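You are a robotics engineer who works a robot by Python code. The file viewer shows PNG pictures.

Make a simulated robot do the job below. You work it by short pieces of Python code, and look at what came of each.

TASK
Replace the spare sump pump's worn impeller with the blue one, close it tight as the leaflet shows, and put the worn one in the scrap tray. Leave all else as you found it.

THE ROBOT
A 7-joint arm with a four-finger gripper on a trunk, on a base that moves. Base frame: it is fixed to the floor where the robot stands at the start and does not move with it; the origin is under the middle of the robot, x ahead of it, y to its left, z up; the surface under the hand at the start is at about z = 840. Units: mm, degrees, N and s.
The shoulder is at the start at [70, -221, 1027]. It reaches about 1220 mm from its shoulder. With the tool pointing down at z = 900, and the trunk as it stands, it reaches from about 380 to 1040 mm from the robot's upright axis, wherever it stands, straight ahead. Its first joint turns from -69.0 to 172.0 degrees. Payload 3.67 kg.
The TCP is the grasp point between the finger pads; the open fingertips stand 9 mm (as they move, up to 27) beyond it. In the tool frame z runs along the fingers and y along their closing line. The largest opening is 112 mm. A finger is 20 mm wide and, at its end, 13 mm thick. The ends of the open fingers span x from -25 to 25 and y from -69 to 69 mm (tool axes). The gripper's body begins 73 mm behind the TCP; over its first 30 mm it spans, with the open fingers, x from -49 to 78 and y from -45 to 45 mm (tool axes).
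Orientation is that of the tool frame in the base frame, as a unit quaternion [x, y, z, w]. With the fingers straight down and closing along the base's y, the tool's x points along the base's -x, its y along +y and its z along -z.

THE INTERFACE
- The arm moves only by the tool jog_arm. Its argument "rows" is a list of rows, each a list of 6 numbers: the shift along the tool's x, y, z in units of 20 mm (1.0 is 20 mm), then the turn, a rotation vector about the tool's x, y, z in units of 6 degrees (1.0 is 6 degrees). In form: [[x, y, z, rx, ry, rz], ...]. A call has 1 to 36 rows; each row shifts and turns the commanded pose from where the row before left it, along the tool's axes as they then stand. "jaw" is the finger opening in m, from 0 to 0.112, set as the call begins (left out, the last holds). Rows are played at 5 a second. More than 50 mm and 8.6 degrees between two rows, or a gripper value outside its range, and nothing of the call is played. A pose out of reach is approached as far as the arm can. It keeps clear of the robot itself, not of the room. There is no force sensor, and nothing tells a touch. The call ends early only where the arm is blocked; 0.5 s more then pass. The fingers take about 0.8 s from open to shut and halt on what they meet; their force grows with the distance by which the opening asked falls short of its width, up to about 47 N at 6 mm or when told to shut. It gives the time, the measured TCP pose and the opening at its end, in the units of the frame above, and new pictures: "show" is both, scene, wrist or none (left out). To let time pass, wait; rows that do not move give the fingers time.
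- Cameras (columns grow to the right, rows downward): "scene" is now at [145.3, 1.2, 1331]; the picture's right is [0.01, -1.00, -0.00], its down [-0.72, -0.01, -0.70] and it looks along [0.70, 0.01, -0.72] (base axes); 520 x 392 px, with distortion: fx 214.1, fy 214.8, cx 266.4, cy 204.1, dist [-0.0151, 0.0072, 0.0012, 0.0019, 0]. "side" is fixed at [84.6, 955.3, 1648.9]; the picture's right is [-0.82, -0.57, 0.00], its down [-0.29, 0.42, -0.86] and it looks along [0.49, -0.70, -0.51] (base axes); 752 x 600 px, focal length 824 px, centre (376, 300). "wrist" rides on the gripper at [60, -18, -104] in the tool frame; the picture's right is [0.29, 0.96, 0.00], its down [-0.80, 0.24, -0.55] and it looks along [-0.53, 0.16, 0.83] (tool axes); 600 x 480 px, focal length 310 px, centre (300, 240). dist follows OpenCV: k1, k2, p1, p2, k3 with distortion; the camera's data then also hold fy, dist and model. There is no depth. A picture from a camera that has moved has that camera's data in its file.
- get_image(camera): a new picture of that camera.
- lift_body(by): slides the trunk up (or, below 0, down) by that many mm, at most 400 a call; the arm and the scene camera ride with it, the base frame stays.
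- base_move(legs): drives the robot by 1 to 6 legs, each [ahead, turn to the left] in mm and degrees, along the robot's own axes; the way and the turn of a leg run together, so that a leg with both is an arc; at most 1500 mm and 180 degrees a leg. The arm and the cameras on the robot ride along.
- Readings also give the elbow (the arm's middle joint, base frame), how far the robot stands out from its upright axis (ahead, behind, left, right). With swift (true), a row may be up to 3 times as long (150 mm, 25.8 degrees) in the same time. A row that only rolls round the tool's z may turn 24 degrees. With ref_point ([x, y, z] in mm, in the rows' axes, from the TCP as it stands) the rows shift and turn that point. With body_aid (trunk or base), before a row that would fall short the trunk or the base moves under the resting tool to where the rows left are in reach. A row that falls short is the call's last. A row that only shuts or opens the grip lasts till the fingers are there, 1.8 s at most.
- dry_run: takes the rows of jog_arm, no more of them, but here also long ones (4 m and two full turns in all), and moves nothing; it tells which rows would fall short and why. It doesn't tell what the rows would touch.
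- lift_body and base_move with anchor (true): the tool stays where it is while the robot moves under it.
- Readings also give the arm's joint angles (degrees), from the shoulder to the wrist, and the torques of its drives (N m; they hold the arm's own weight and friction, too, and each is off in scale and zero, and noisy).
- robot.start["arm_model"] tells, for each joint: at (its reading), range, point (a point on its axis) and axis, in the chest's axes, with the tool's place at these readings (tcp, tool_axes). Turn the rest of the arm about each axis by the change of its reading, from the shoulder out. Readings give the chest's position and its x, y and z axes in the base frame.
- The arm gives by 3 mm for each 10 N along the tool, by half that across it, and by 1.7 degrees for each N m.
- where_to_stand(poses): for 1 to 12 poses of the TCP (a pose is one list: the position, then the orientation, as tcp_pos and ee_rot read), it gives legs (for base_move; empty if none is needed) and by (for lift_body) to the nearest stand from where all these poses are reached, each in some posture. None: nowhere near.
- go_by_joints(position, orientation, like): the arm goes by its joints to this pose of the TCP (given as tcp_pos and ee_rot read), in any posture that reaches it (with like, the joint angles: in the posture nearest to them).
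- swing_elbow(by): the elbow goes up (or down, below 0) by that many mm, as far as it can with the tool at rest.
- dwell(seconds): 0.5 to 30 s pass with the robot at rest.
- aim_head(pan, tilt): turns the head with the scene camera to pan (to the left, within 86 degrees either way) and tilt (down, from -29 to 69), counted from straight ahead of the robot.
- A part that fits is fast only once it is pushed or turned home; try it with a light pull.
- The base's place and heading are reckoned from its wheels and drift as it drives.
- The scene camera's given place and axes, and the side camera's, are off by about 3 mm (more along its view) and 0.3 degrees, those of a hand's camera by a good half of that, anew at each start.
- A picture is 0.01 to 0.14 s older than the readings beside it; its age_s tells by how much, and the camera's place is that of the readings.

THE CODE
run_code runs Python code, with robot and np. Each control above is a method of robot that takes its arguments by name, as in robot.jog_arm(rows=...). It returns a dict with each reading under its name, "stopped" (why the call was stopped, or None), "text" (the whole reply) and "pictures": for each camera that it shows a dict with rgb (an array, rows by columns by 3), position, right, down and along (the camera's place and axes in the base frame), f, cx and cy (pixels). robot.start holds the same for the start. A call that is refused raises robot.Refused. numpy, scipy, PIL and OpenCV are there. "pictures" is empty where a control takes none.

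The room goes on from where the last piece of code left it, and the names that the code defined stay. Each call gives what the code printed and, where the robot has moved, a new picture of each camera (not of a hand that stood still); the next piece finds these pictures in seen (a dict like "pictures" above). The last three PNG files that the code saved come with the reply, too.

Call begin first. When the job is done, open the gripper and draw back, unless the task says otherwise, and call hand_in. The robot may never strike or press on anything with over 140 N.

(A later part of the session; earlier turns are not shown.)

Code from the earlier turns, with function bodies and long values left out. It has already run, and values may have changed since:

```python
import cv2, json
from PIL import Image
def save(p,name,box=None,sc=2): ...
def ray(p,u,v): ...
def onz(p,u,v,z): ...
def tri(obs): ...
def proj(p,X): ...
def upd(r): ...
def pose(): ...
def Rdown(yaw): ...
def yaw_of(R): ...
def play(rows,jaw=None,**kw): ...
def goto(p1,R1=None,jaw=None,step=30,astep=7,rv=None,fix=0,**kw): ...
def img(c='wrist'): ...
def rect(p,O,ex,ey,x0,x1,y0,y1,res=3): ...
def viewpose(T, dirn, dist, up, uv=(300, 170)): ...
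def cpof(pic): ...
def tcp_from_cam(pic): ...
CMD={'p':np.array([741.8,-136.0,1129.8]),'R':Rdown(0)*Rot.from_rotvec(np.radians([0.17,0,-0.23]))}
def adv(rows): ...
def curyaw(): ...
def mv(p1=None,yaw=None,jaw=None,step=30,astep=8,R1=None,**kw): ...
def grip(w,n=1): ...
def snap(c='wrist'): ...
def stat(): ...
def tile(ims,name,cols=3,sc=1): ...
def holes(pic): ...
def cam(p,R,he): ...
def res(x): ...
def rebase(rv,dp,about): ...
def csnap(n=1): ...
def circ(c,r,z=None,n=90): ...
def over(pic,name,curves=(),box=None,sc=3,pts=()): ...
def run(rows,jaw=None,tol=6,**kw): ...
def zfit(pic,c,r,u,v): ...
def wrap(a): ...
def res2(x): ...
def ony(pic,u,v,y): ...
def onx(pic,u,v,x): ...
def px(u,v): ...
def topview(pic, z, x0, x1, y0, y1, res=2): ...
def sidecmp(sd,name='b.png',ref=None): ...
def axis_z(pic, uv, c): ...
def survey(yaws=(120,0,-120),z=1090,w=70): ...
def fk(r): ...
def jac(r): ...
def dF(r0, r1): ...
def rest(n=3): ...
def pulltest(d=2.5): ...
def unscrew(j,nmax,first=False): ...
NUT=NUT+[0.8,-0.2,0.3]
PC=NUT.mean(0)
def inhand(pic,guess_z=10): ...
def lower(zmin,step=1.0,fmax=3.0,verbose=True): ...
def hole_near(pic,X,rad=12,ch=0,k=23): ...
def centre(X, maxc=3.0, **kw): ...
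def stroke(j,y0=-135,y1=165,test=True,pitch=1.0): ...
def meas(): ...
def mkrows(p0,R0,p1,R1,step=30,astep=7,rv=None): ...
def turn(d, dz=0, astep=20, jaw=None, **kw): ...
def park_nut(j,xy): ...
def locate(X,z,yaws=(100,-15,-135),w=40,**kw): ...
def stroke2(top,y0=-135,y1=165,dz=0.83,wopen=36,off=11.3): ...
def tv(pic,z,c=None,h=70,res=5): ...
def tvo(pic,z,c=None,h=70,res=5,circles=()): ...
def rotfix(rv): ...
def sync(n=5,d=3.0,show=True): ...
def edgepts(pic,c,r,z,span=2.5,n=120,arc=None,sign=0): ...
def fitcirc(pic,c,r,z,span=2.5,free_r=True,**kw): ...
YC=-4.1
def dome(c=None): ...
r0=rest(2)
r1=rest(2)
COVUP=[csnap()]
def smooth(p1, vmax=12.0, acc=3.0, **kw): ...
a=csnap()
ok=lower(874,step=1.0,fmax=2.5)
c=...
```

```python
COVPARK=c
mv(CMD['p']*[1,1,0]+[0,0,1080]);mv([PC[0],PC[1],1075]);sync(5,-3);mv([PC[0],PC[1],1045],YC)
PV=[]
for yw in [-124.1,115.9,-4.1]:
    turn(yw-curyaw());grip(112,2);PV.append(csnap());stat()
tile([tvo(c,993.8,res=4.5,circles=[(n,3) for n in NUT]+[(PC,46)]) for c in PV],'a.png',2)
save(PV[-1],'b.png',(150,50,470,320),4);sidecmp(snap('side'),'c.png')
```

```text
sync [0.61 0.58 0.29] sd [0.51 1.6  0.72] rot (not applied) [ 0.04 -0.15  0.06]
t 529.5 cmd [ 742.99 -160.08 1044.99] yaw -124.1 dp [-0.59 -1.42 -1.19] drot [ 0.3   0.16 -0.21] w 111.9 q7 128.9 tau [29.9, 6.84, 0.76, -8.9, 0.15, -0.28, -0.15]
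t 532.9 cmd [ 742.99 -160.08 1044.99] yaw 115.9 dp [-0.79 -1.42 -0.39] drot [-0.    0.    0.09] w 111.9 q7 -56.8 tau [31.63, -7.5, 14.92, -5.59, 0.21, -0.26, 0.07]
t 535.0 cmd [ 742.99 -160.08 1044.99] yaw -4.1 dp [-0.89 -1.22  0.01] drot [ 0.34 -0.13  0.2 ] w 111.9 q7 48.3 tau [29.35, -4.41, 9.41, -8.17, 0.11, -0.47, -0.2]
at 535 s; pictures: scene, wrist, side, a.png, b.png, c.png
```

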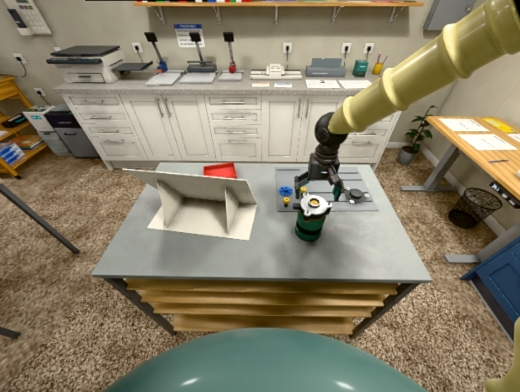

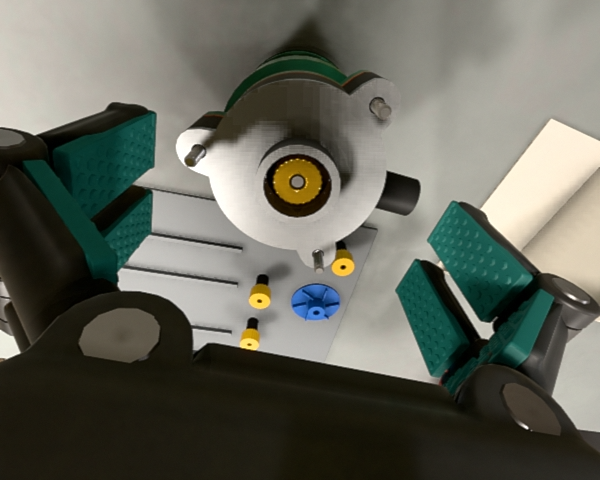

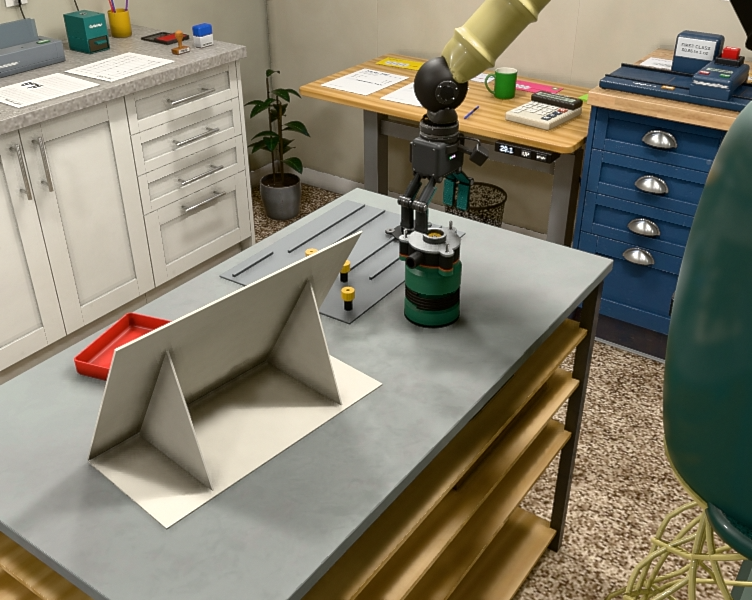

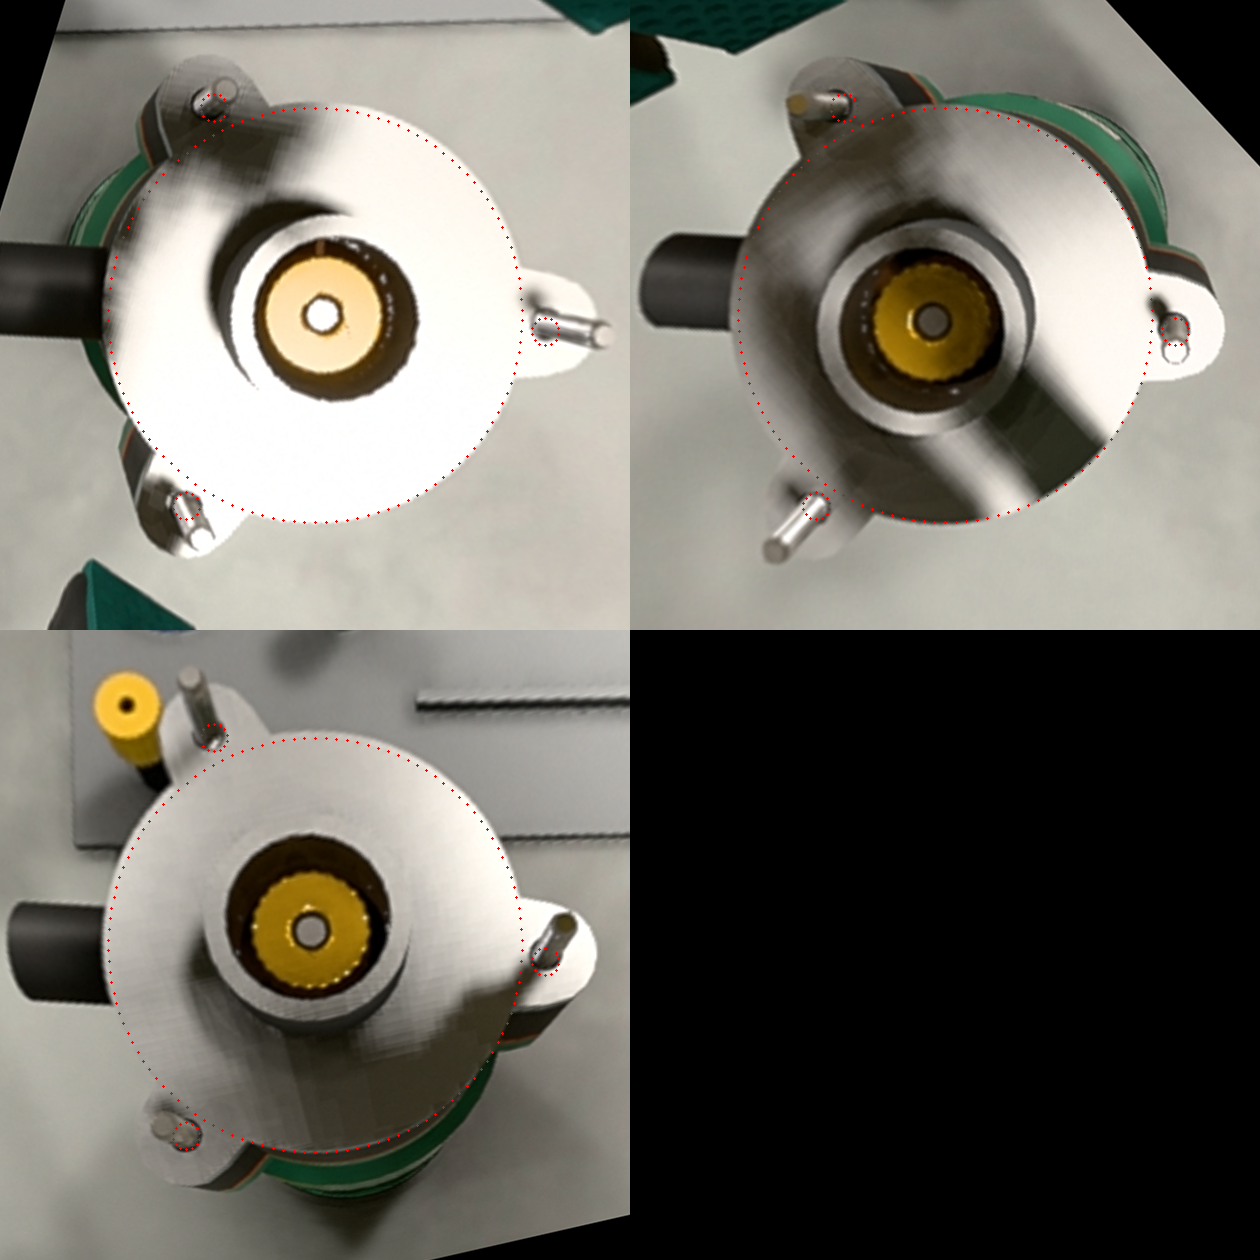

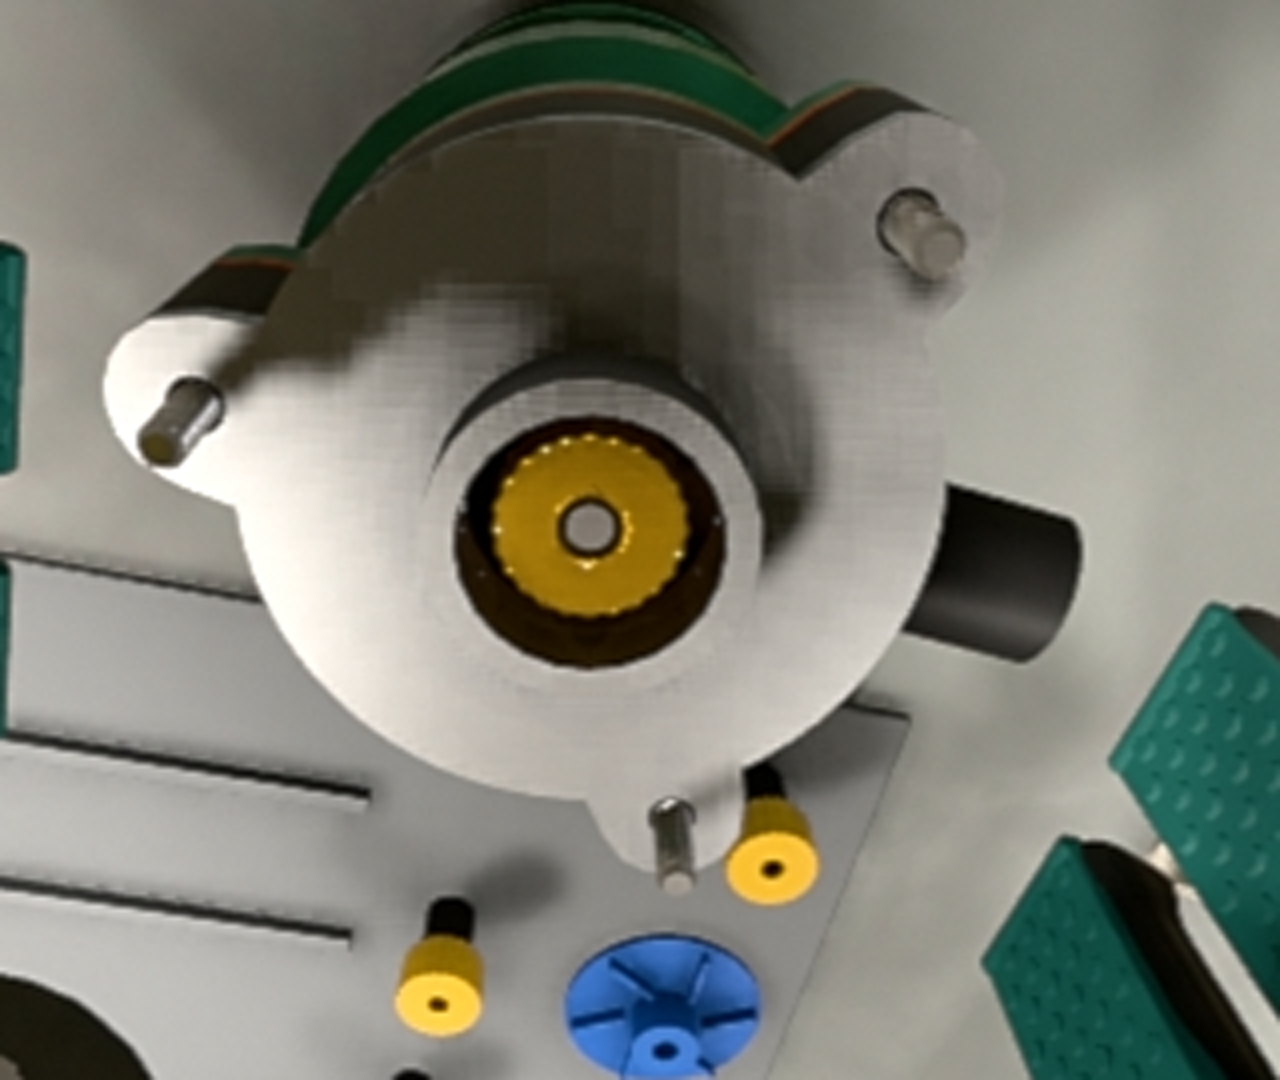

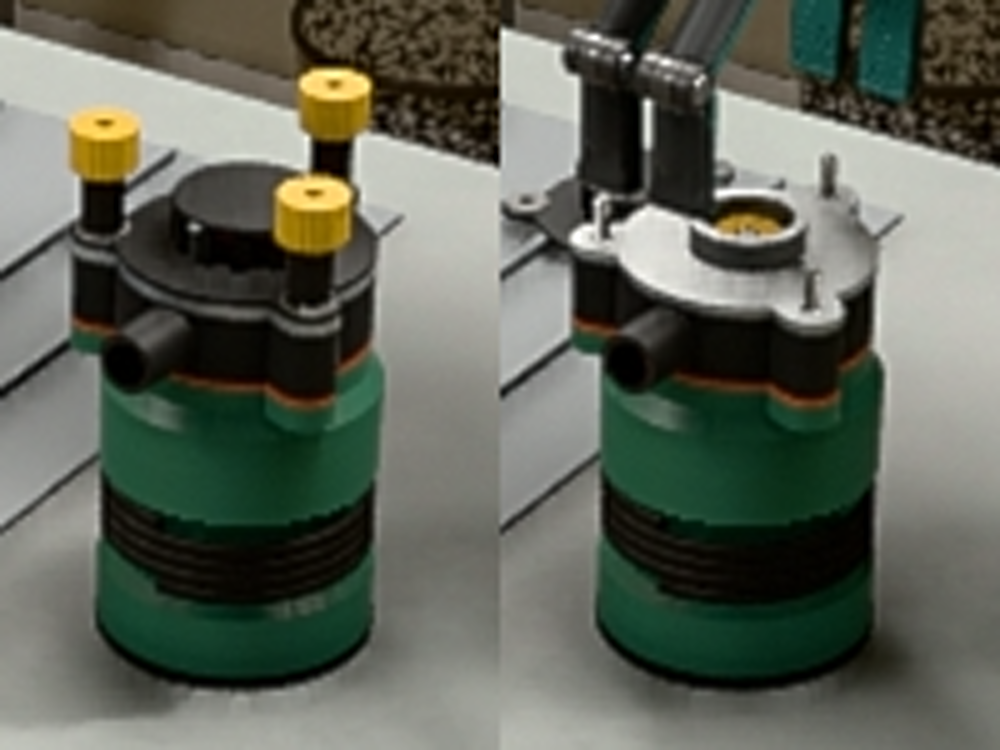

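```python
def multi(pics,c,r,z,span=2.5,**kw):
    obs=[];rs=[]
    for p in pics:
        f=fitcirc(p,c,r,z,span,**kw);obs.append((p,*proj(p,[f[0],f[1],z])));rs.append(f)
    X,e=tri(obs);k=(pics[0]['position'][2]-X[2])/(pics[0]['position'][2]-z)
    return X,np.mean([f[2] for f in rs])*k,e,np.array([f[3] for f in rs])
print('rim',multi(PV,PC,46.3,993.8))
print('collar in',multi(PV,PC,17,1004,sign=1))
print('collar out',multi(PV[1:],PC,21.3,1004))
print('nut',multi(PV,PC,12.6,1000,sign=-1))
print('nut hole',multi(PV,PC,4,1000,span=1.3,sign=1))
for n in NUT: print('stud tip',multi(PV,n,2.3,1009,span=1.3))
```

```text
rim (array([ 743.63, -159.55,  994.29]), np.float64(46.73768837507226), array([0.11, 0.12, 0.13]), array([0.84, 0.92, 0.87]))
collar in (array([ 743.64, -159.39, 1006.94]), np.float64(16.666701078454658), array([0.31, 0.31, 0.25]), array([0.96, 0.98, 0.97]))
collar out (array([ 742.54, -159.48, 1004.48]), np.float64(20.52884107364282), array([0.75, 0.75]), array([0.76, 0.69]))
nut (array([ 743.66, -159.49, 1000.43]), np.float64(12.394775536346891), array([0.3 , 0.29, 0.18]), array([1.  , 0.82, 0.88]))
nut hole (array([ 743.65, -159.43, 1000.19]), np.float64(4.351265695367088), array([0.3 , 0.3 , 0.25]), array([0.96, 1.  , 1.  ]))
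stud tip (array([ 700.54, -131.57, 1010.55]), np.float64(2.7258219123173837), array([0.19, 0.17, 0.14]), array([0.8 , 0.9 , 0.73]))
stud tip (array([ 740.36, -210.78, 1009.98]), np.float64(2.418419024218837), array([0.21, 0.16, 0.06]), array([0.68, 0.91, 0.84]))
stud tip (array([ 789.5 , -137.09, 1007.8 ]), np.float64(2.400436311958674), array([1.08, 1.3 , 0.37]), array([0.76, 0.72, 0.68]))
at 535 s; pictures: none, as the robot has not moved
```

```python
grip(50,2)
def collar(z=1006.6,c=None):
    c=c or csnap();return fitcirc(c,CMD['p'],16.7,z,span=3,free_r=False,sign=1),c
d,c=collar();print(d)
mv([d[0],d[1],1033],YC,step=8);grip(50,1);d,c=collar();print(d,CMD['p'])
mv([d[0],d[1],1023.5],step=5);grip(50,1);d,c=collar();print(d,CMD['p']);stat()
PL0=c;r0=rest(2);grip(42,2);grip(0,2);r1=rest(2);print(dF(r0,r1));stat()
PLUP=[csnap()]
for i in range(12):
    mv(CMD['p']+[0,0,2]);r=rest(1);F=dF(r0,r);print(round(CMD['p'][2],1),r['tcp_pos'],F);PLUP.append(csnap())
    if F[2]>6: break
tile([cv2.resize(c['rgb'][50:320,200:440],None,fx=2,fy=2,interpolation=cv2.INTER_CUBIC) for c in [PLUP[0]]+PLUP[-5:]],'a.png',3)
sidecmp(snap('side'))
```

```text
[ 743.46 -159.51   16.7     0.97]
[ 743.52 -159.14   16.7     0.97] [ 743.49 -159.48 1032.99]
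[ 744.79 -158.11   16.7     0.68] [ 743.49 -159.18 1023.49]
t 538.2 cmd [ 743.49 -159.18 1023.49] yaw -4.1 dp [ 0.51 -1.22 -1.09] drot [-0.22  0.24  0.09] w 49.8 q7 49.7 tau [30.88, -3.83, 9.34, -7.26, 0.24, -0.41, 0.0]
[-0.87  0.88 -1.99 -0.24 -0.08 -0.07]
t 541.0 cmd [ 743.49 -159.18 1023.49] yaw -4.1 dp [-0.39 -1.32 -1.39] drot [-0.11  0.    0.09] w 37.5 q7 49.7 tau [29.54, -3.13, 8.82, -6.73, 0.34, -0.4, 0.0]
1025.5 [743.1, -160.8, 1026.0] [ 0.74  2.02 -0.52 -0.34  0.13 -0.02]
1027.5 [743.5, -160.8, 1026.7] [ 0.61  1.01 -1.15 -0.21 -0.09  0.01]
1029.5 [743.0, -160.1, 1029.1] [ 0.56  0.46  0.35 -0.06  0.26  0.16]
1031.5 [743.0, -161.5, 1031.9] [ 0.13  0.53 -0.53 -0.14  0.02  0.05]
1033.5 [742.4, -160.1, 1033.3] [ 0.28  0.1  -0.54  0.03  0.21  0.02]
1035.5 [743.1, -160.3, 1036.2] [ 0.99  1.77 -0.38 -0.35  0.17 -0.01]
1037.5 [742.0, -160.7, 1037.9] [-0.13  0.39 -0.65 -0.17  0.02  0.03]
1039.5 [742.2, -162.0, 1039.3] [-0.36  0.17 -0.26 -0.22  0.16 -0.03]
1041.5 [742.8, -162.0, 1040.6] [-0.29  0.46 -0.92 -0.23  0.01 -0.11]
1043.5 [742.2, -159.8, 1043.7] [ 0.89  0.43 -0.96 -0.13  0.1  -0.05]
1045.5 [743.1, -160.6, 1045.5] [ 1.61  2.29 -1.34 -0.46  0.18 -0.14]
1047.5 [744.2, -160.6, 1047.7] [ 1.25  1.02 -0.56 -0.21  0.18  0.02]
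at 551 s; pictures: scene, wrist, side, a.png, b.png
```

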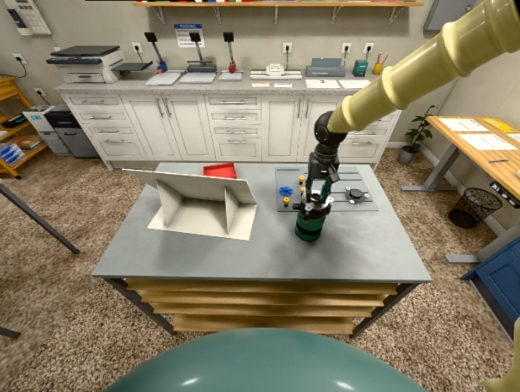

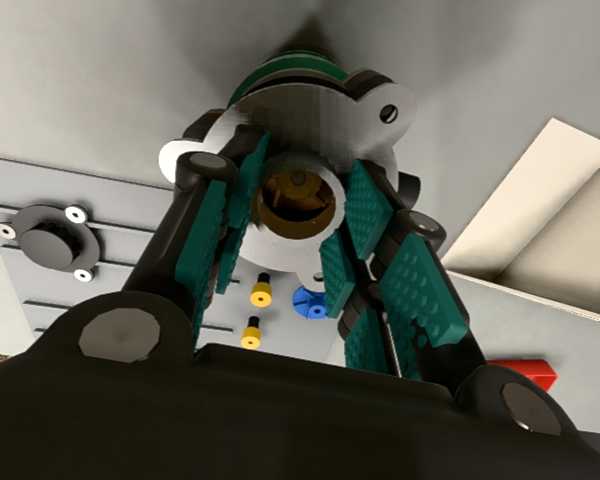

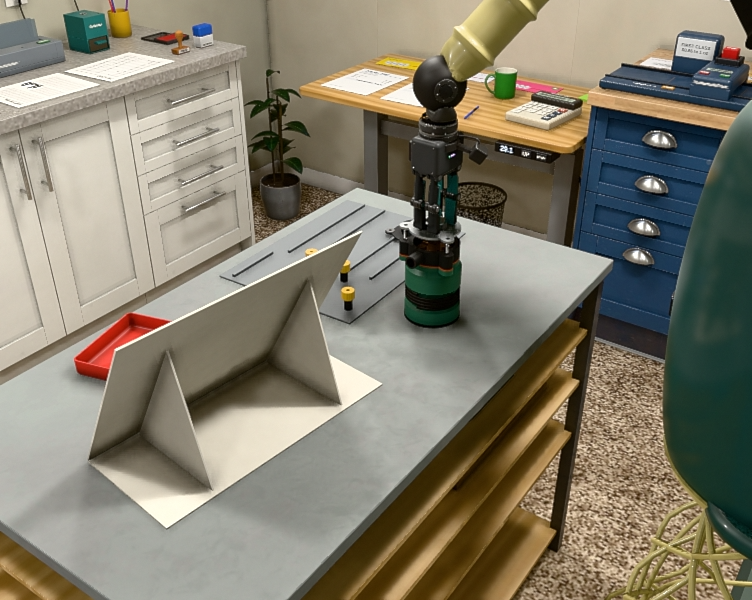

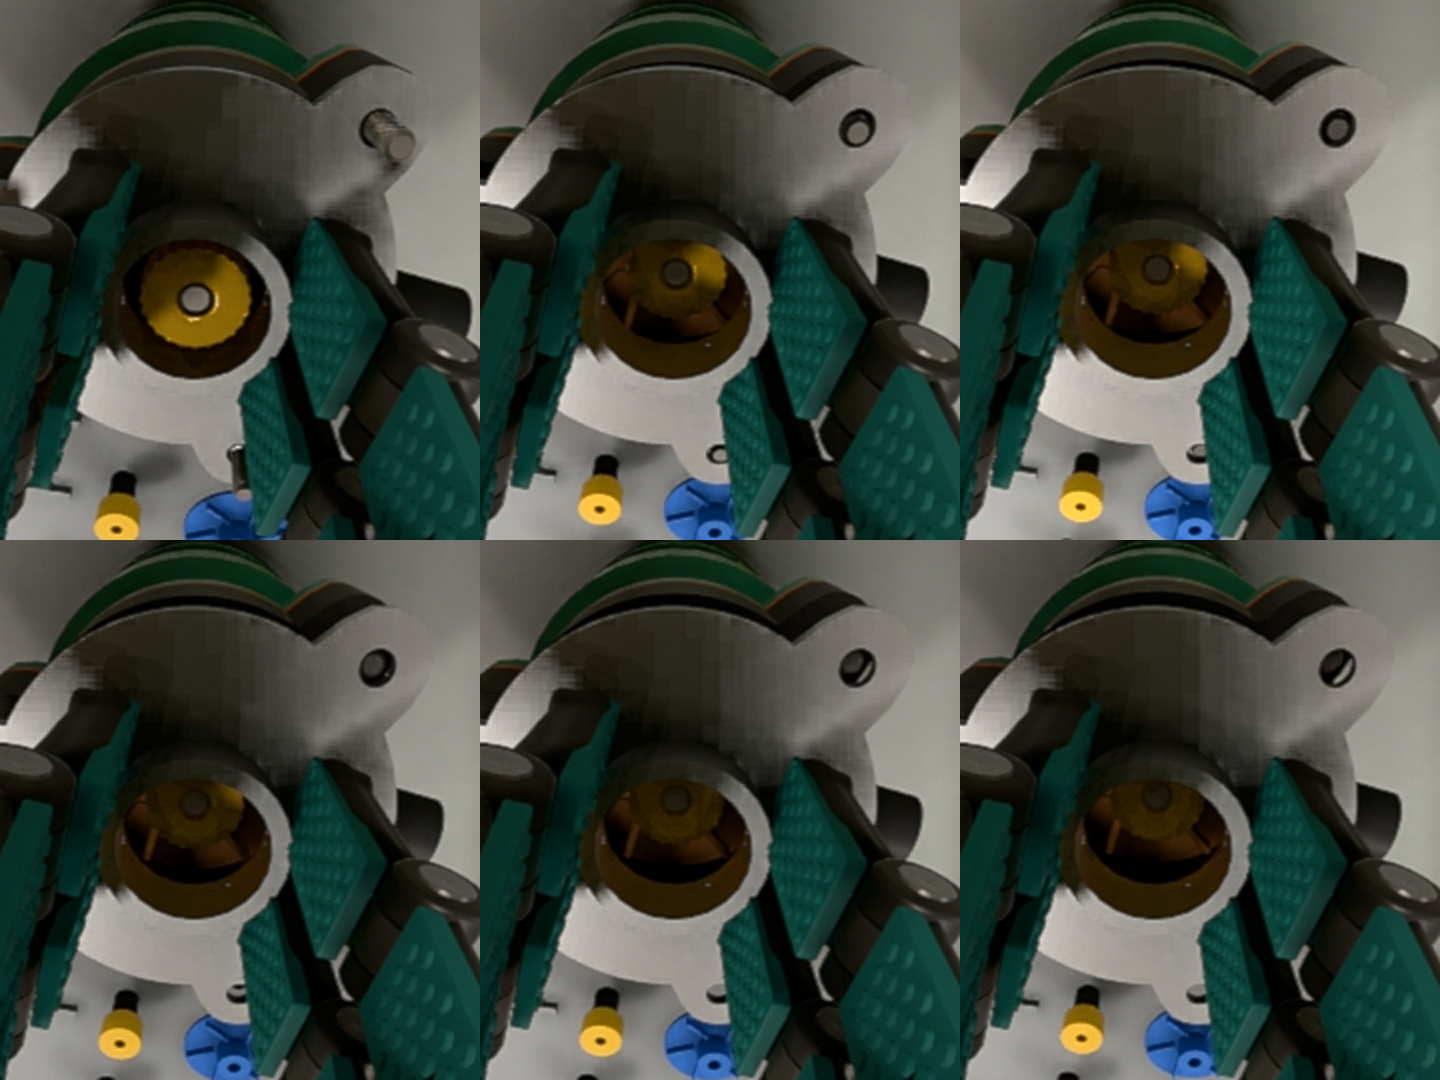

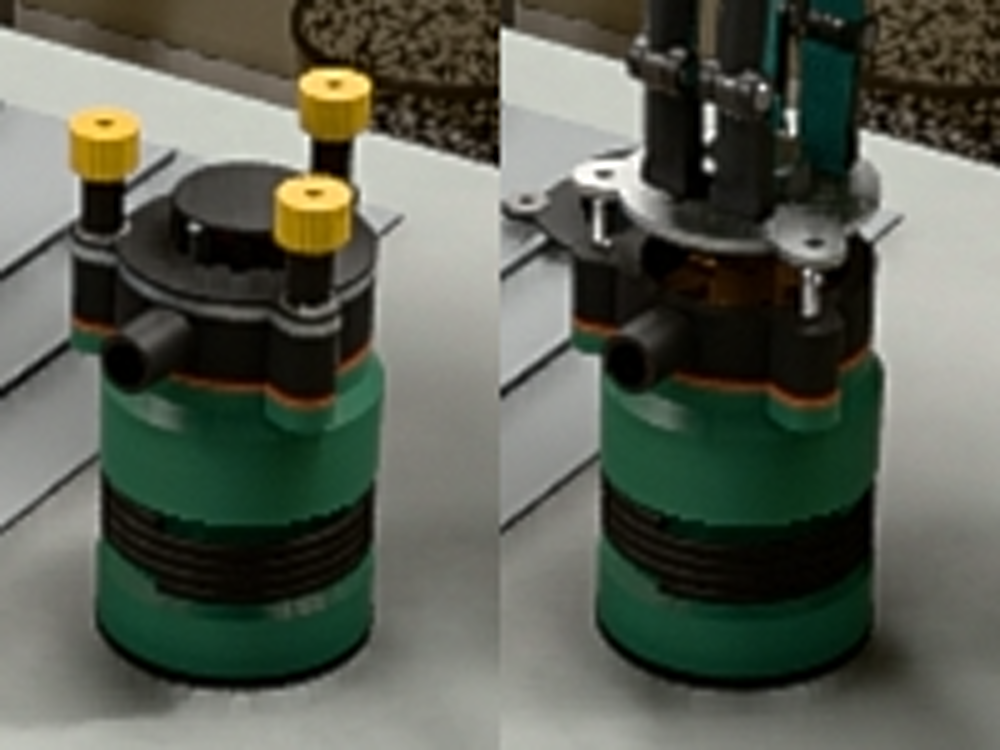

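```python
smooth(CMD['p']+[0,0,25]);PLUP.append(csnap())
smooth([936,-268,CMD['p'][2]],vmax=25,acc=6);smooth([936,-268,890],vmax=25,acc=6)
ok=lower(876,step=1.0,fmax=2.5);print(ok)
if ok:
    mv(CMD['p']+[0,0,1.2]);PLP=CMD['p'].copy();PLPIC=csnap()
    grip(41,2);grip(50,2);stat();b=csnap()
    smooth(CMD['p']+[0,0,35]);grip(112,2);PLPARK=csnap()
    Image.fromarray(tvo(PLPARK,PLP[2]-29,PLP,h=75,res=5,circles=[(PLP,46)])).save('c.png')
    mv(CMD['p']*[1,1,0]+[0,0,1080]);mv([PC[0],PC[1],1060]);mv([743.3,-159.5,1040],YC)
    IV=[]
    for yw in [-124.1,115.9,-4.1]:
        turn(yw-curyaw());grip(112,2);IV.append(csnap());stat()
    tile([tvo(c,990,res=5,h=62,circles=[(n,3) for n in NUT]+[(PC,46)]) for c in IV],'a.png',2)
    save(IV[-1],'b.png',(150,50,470,320),4)
```

```text
z 889.0 meas 888.7 F [ 0.46 -0.41  0.24]
  z 888.0 meas 887.1 F [0.81 0.29 0.49]
  z 887.0 meas 888.5 F [-0.72 -0.44  0.87]
  z 886.0 meas 885.8 F [-0.07  1.24  0.28]
  z 885.0 meas 883.8 F [-0.78  0.31  0.38]
  z 884.0 meas 883.8 F [-0.29  0.26  0.39]
  z 883.0 meas 883.8 F [ 0.15 -0.14 -1.24]
  z 882.0 meas 883.8 F [ 1.06 -0.17 -4.99]
True
t 566.7 cmd [ 935.99 -267.98  883.19] yaw -4.1 dp [-1.49 -2.02  0.01] drot [-0.11  0.12  0.2 ] w 49.5 q7 30.3 tau [39.3, -5.21, 9.89, -8.17, 0.13, -0.27, 0.03]
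t 577.4 cmd [ 743.29 -159.48 1039.99] yaw -124.1 dp [-2.09 -1.92  0.71] drot [ 0.36  0.06 -0.11] w 111.5 q7 130.3 tau [29.32, 6.23, 1.25, -8.5, 0.11, -0.32, -0.01]
t 580.7 cmd [ 743.29 -159.48 1039.99] yaw 115.9 dp [-1.59 -0.82  0.41] drot [ 0.06  0.1  -0.07] w 111.5 q7 -56.0 tau [31.48, -9.32, 15.39, -5.5, 0.28, -0.16, -0.04]
t 584.5 cmd [ 743.29 -159.48 1039.99] yaw -4.1 dp [-0.99 -0.72  0.31] drot [0.24 0.22 0.2 ] w 111.5 q7 49.6 tau [30.37, -3.81, 9.83, -7.73, 0.34, -0.41, -0.07]
at 584 s; pictures: scene, wrist, side, c.png, a.png, b.png
```

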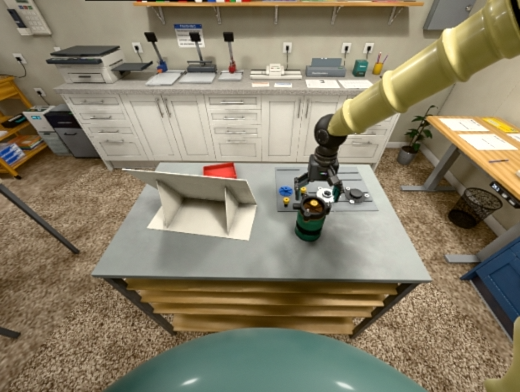

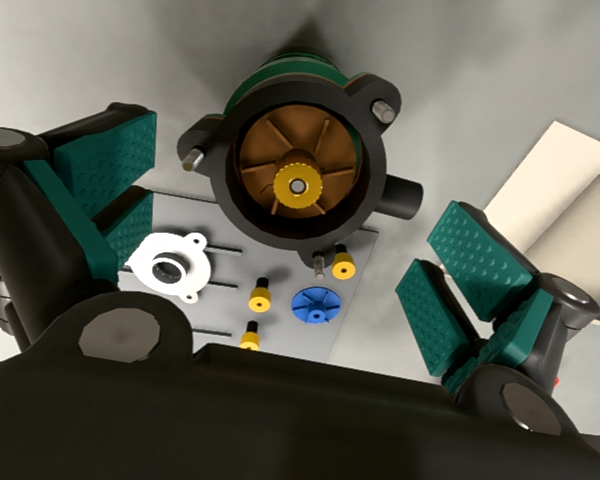

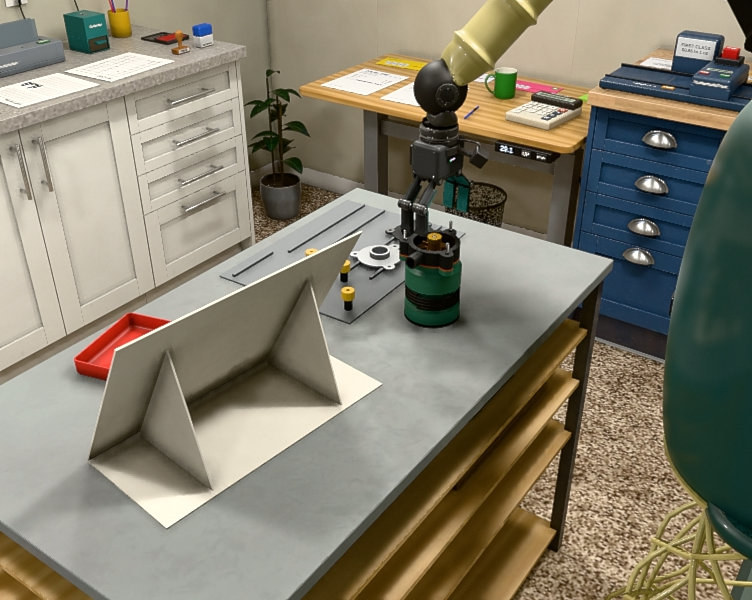

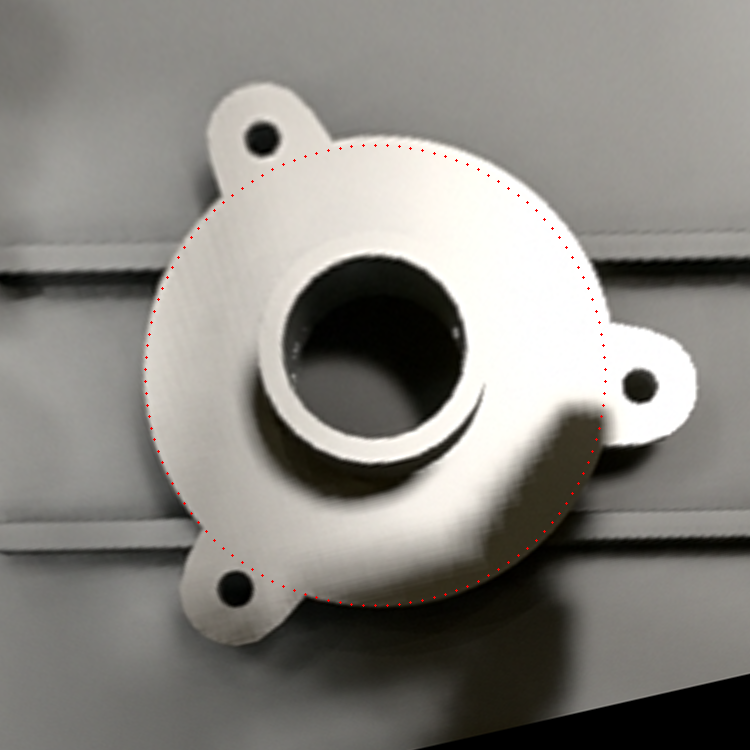

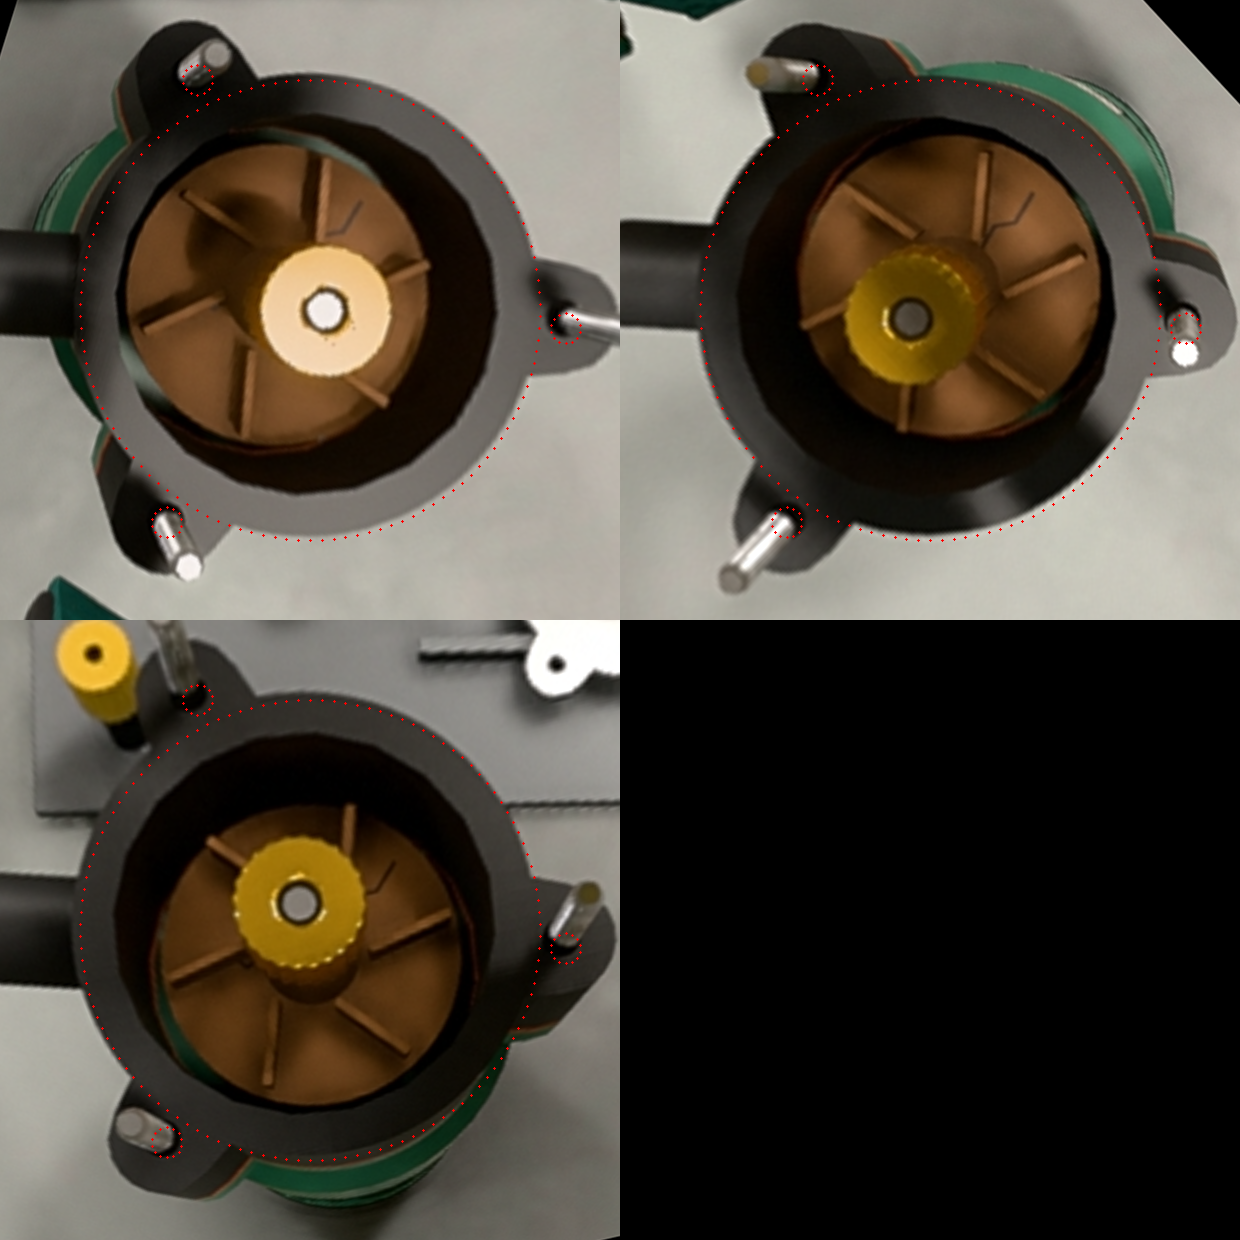

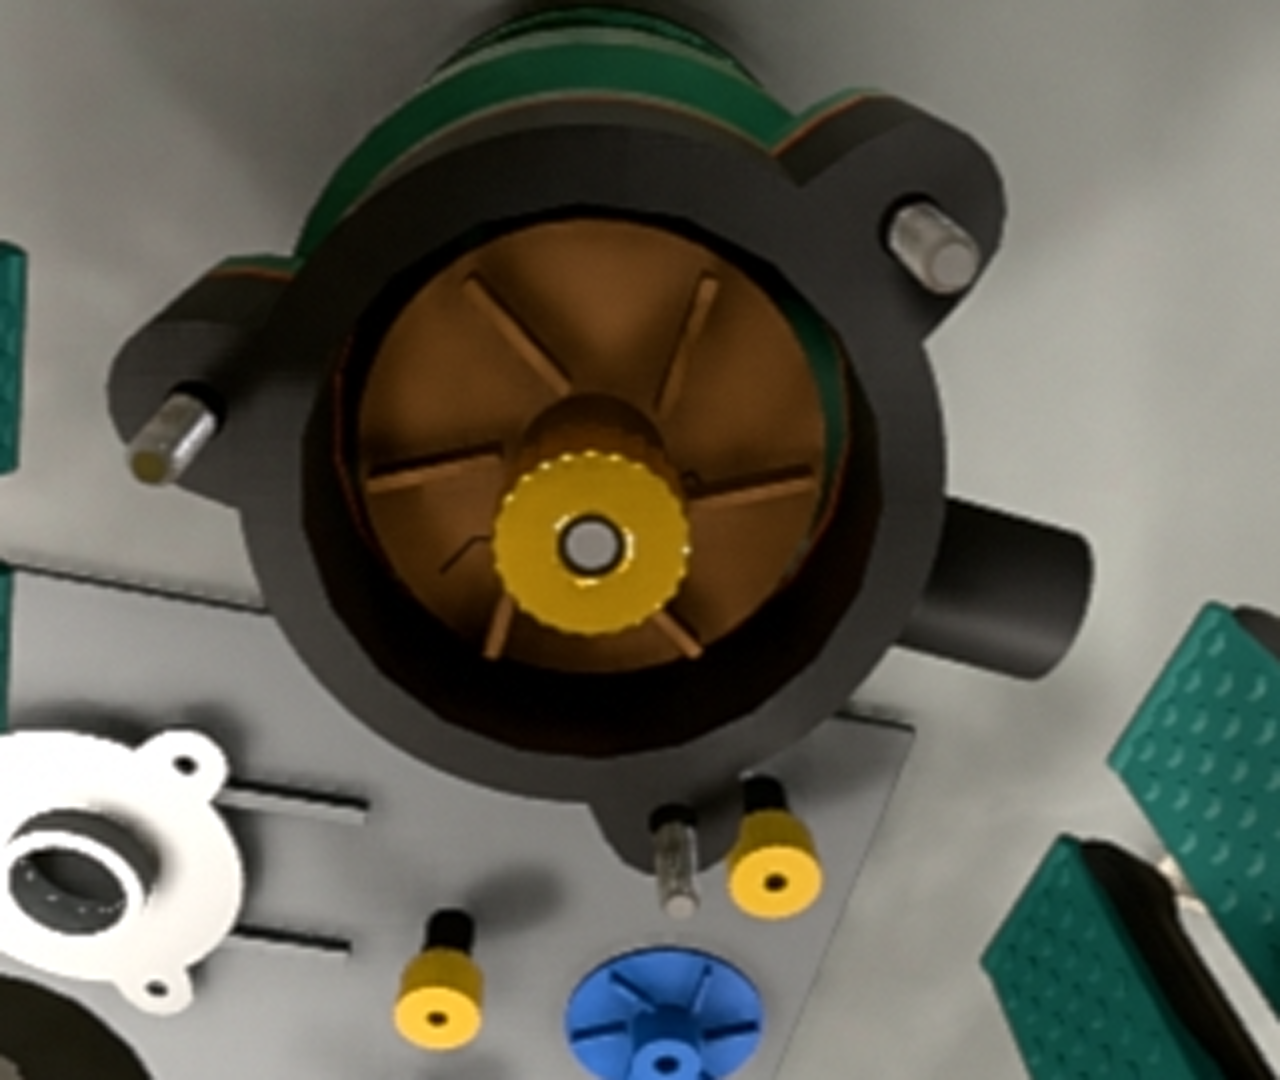

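```python
print('casing in',multi(IV,PC,38,990.3,sign=1))
print('casing out',multi(IV,PC,46.3,990.3))
print('disc',multi(IV,PC,34,972,sign=-1))
X,_,e,_=multi(IV,PC,12.4,1000.3,sign=-1);print('nut',X,e);IN=X.copy()
print('shaft',multi(IV,PC,3.2,1000,span=1,sign=-1))
def inut(z=None,c=None):
    c=c or csnap();return fitcirc(c,CMD['p'],12.4,IN[2] if z is None else z,span=3,free_r=False,sign=-1),c
grip(32,2);turn(-135-curyaw());mv([IN[0],IN[1],1030],step=8);grip(32,1);d,c=inut();print(d)
mv([IN[0],IN[1],IN[2]+19.2],step=5);grip(32,1);d,c=inut();print(d,CMD['p'])
r0=rest(2);grip(0,2);r1=rest(2);print(dF(r0,r1));stat();a=csnap()
for i in range(4):
    turn(8);stat()
b=csnap();sidecmp(snap('side'))
tile([tvo(x,978,res=6,h=55,circles=[(n,3) for n in NUT]) for x in (a,b)],'a.png',2)
```

```text
casing in (array([ 744.16, -159.13,  990.31]), np.float64(37.615013547262315), array([0.13, 0.26, 0.21]), array([0.9 , 0.9 , 0.89]))
casing out (array([ 744.18, -159.22,  990.09]), np.float64(46.17618188800457), array([0.05, 0.36, 0.37]), array([0.9 , 0.86, 0.94]))
disc (array([ 744.17, -159.21,  973.14]), np.float64(33.420044342153716), array([0.1 , 0.32, 0.31]), array([0.92, 0.83, 0.93]))
nut [ 744.18 -159.11  999.92] [0.03 0.33 0.34]
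shaft (array([ 743.93, -159.46,  998.97]), np.float64(3.5083953825604826), array([0.19, 0.27, 0.28]), array([1.  , 1.  , 0.67]))
[ 744.33 -158.95   12.4     1.  ]
[ 744.18 -159.07   12.4     0.82] [ 744.19 -159.08 1019.09]
[ 0.48 -1.69 -0.84  0.2  -0.17  0.03]
t 592.0 cmd [ 744.19 -159.08 1019.09] yaw -135.0 dp [-1.69 -1.02 -0.09] drot [0.38 0.28 0.13] w 21.8 q7 138.0 tau [30.8, 7.76, -0.44, -8.74, 0.06, 0.09, -0.09]
t 592.6 cmd [ 744.19 -159.08 1019.09] yaw -127.0 dp [-1.79 -0.92 -0.09] drot [ 0.    0.   -0.18] w 21.8 q7 134.6 tau [29.5, 7.37, -0.33, -8.53, -0.2, -0.19, -0.17]
t 593.1 cmd [ 744.19 -159.08 1019.09] yaw -119.0 dp [-1.79 -0.92 -0.09] drot [ 0.1   0.06 -0.07] w 21.8 q7 129.3 tau [30.25, 5.78, 0.45, -9.05, -0.3, -0.37, -0.2]
t 593.6 cmd [ 744.19 -159.08 1019.09] yaw -111.0 dp [-1.79 -0.92 -0.09] drot [ 0.09  0.06 -0.19] w 21.8 q7 124.0 tau [30.54, 4.88, -0.97, -8.59, -0.38, -0.33, -0.12]
t 594.1 cmd [ 744.19 -159.08 1019.09] yaw -103.0 dp [-1.79 -0.92 -0.09] drot [ 0.    0.   -0.07] w 21.8 q7 118.6 tau [30.14, 4.57, 0.49, -9.15, -0.42, -0.6, 0.02]
at 594 s; pictures: scene, wrist, side, b.png, a.png
```

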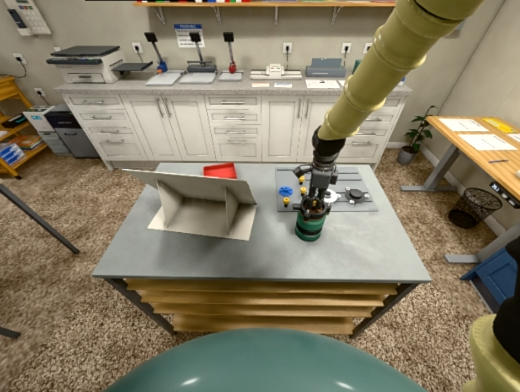

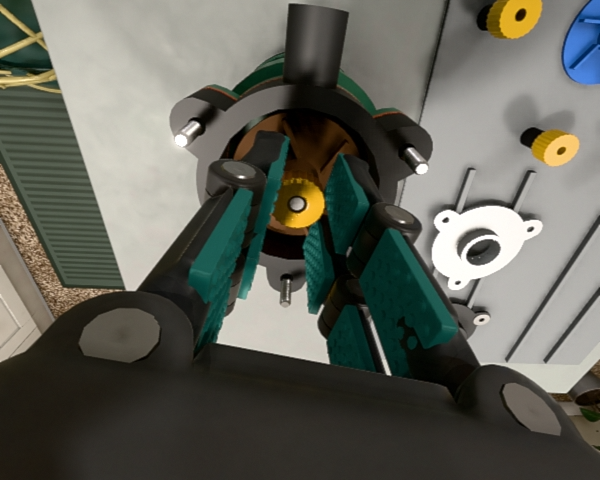

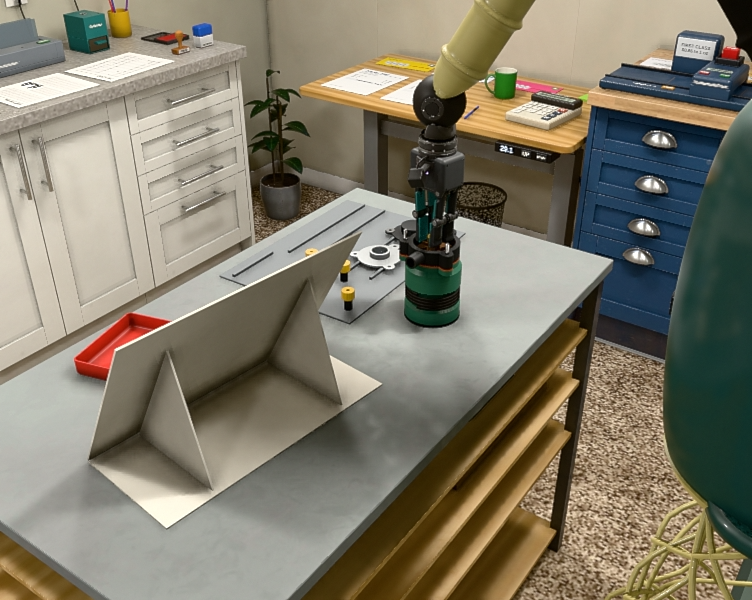

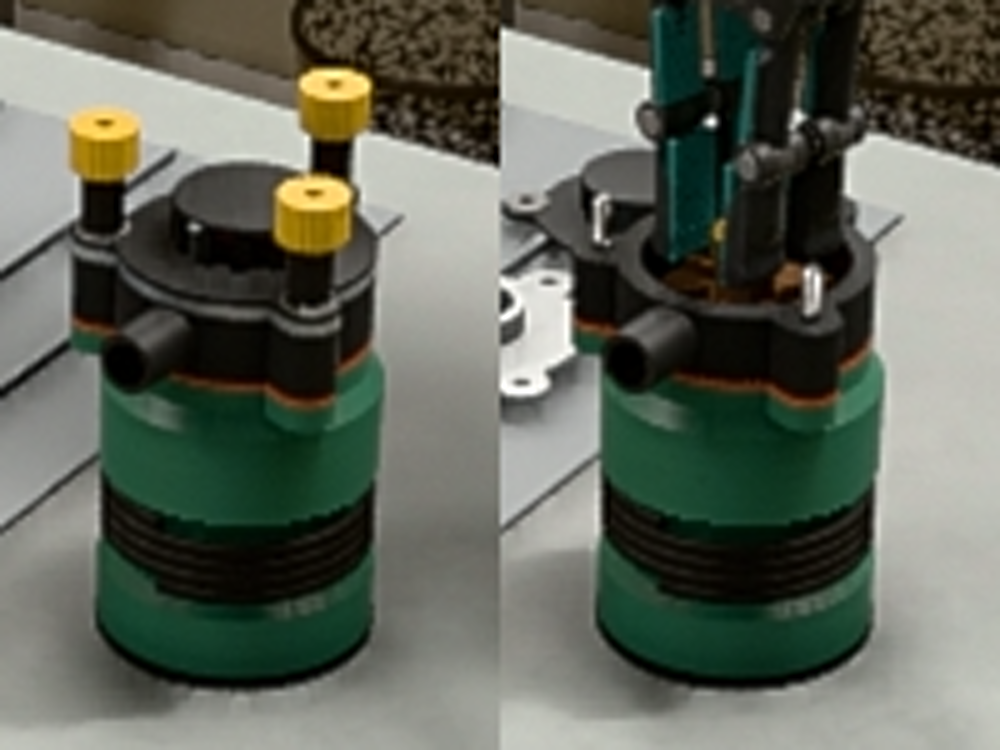

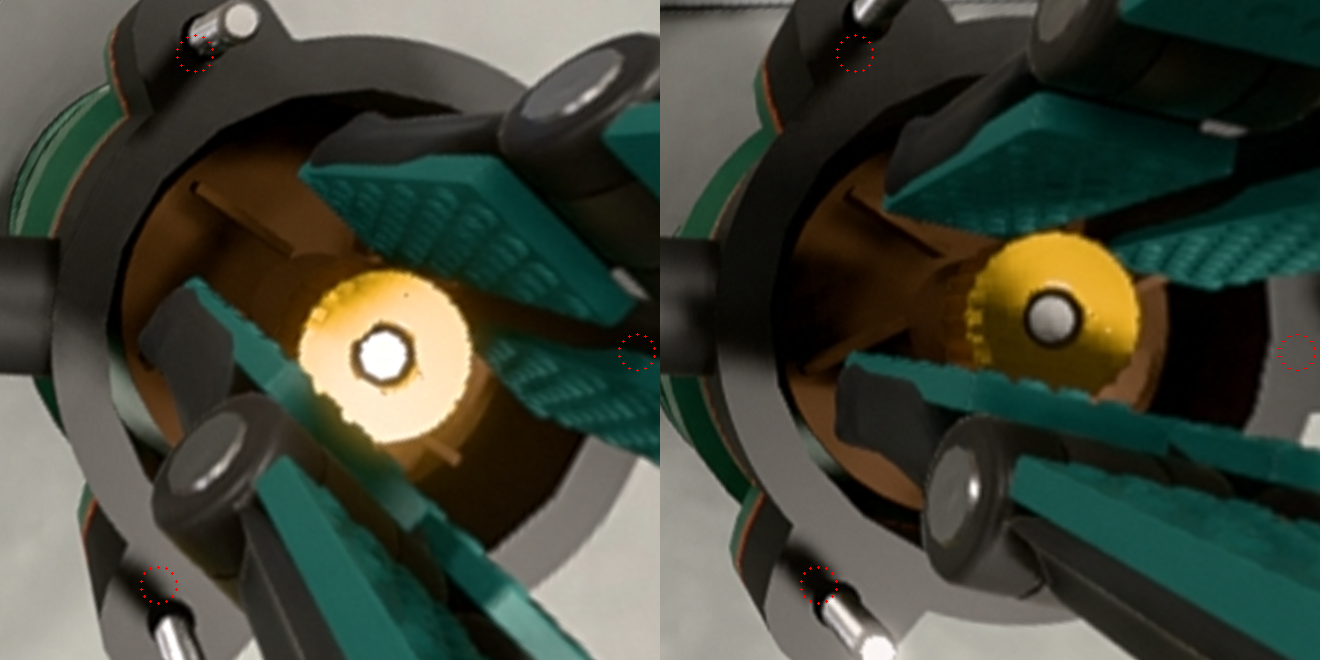

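```python
turn(165-curyaw(),dz=1.0,astep=15);stat();print(pulltest(2));mv(CMD['p']-[0,0,2])
stroke2(IN+[0,0,1.04],dz=1.0,wopen=32,off=19.2);print(pulltest(2));mv(CMD['p']-[0,0,2])
grip(32,2);mv(CMD['p']+[0,0,15]);grip(60,1)
pp=[]
for yw in [115.9,-4.1,-124.1]:
    turn(yw-curyaw());grip(60,1);pp.append(csnap())
print('nut',multi(pp,IN,12.4,1002,sign=-1));print('casing in',multi(pp,IN,37.6,990.3,sign=1))
tile([tvo(x,1002,IN,res=10,h=22,circles=[(IN,12.4)]) for x in pp],'a.png',3)
```

```text
t 598.0 cmd [ 744.19 -159.08 1020.09] yaw 165.0 dp [-0.29 -1.32 -0.99] drot [ 0.23 -0.03  0.18] w 21.8 q7 -102.9 tau [32.64, -5.68, 15.86, -6.18, -0.5, -0.68, -0.02]
(array([-0.58, -1.19,  3.48, -0.08, -0.16, -0.  ]), 0.0)
stroke w 22.3 22.3 dp [-1.59 -2.22  0.11] tau [33.0, -6.72, 15.44, -6.36, -0.73, -1.13, -0.03]
(array([ 0.93,  2.96,  3.04, -0.14,  0.11, -0.03]), 0.0)
nut (array([ 743.87, -158.58, 1002.97]), np.float64(12.180887624193163), array([0.32, 0.37, 0.17]), array([0.96, 0.88, 1.  ]))
casing in (array([ 743.9 , -158.62,  991.08]), np.float64(37.4565230536824), array([0.37, 0.4 , 0.23]), array([0.9 , 0.88, 0.93]))
at 620 s; pictures: scene, wrist, side, a.png
```

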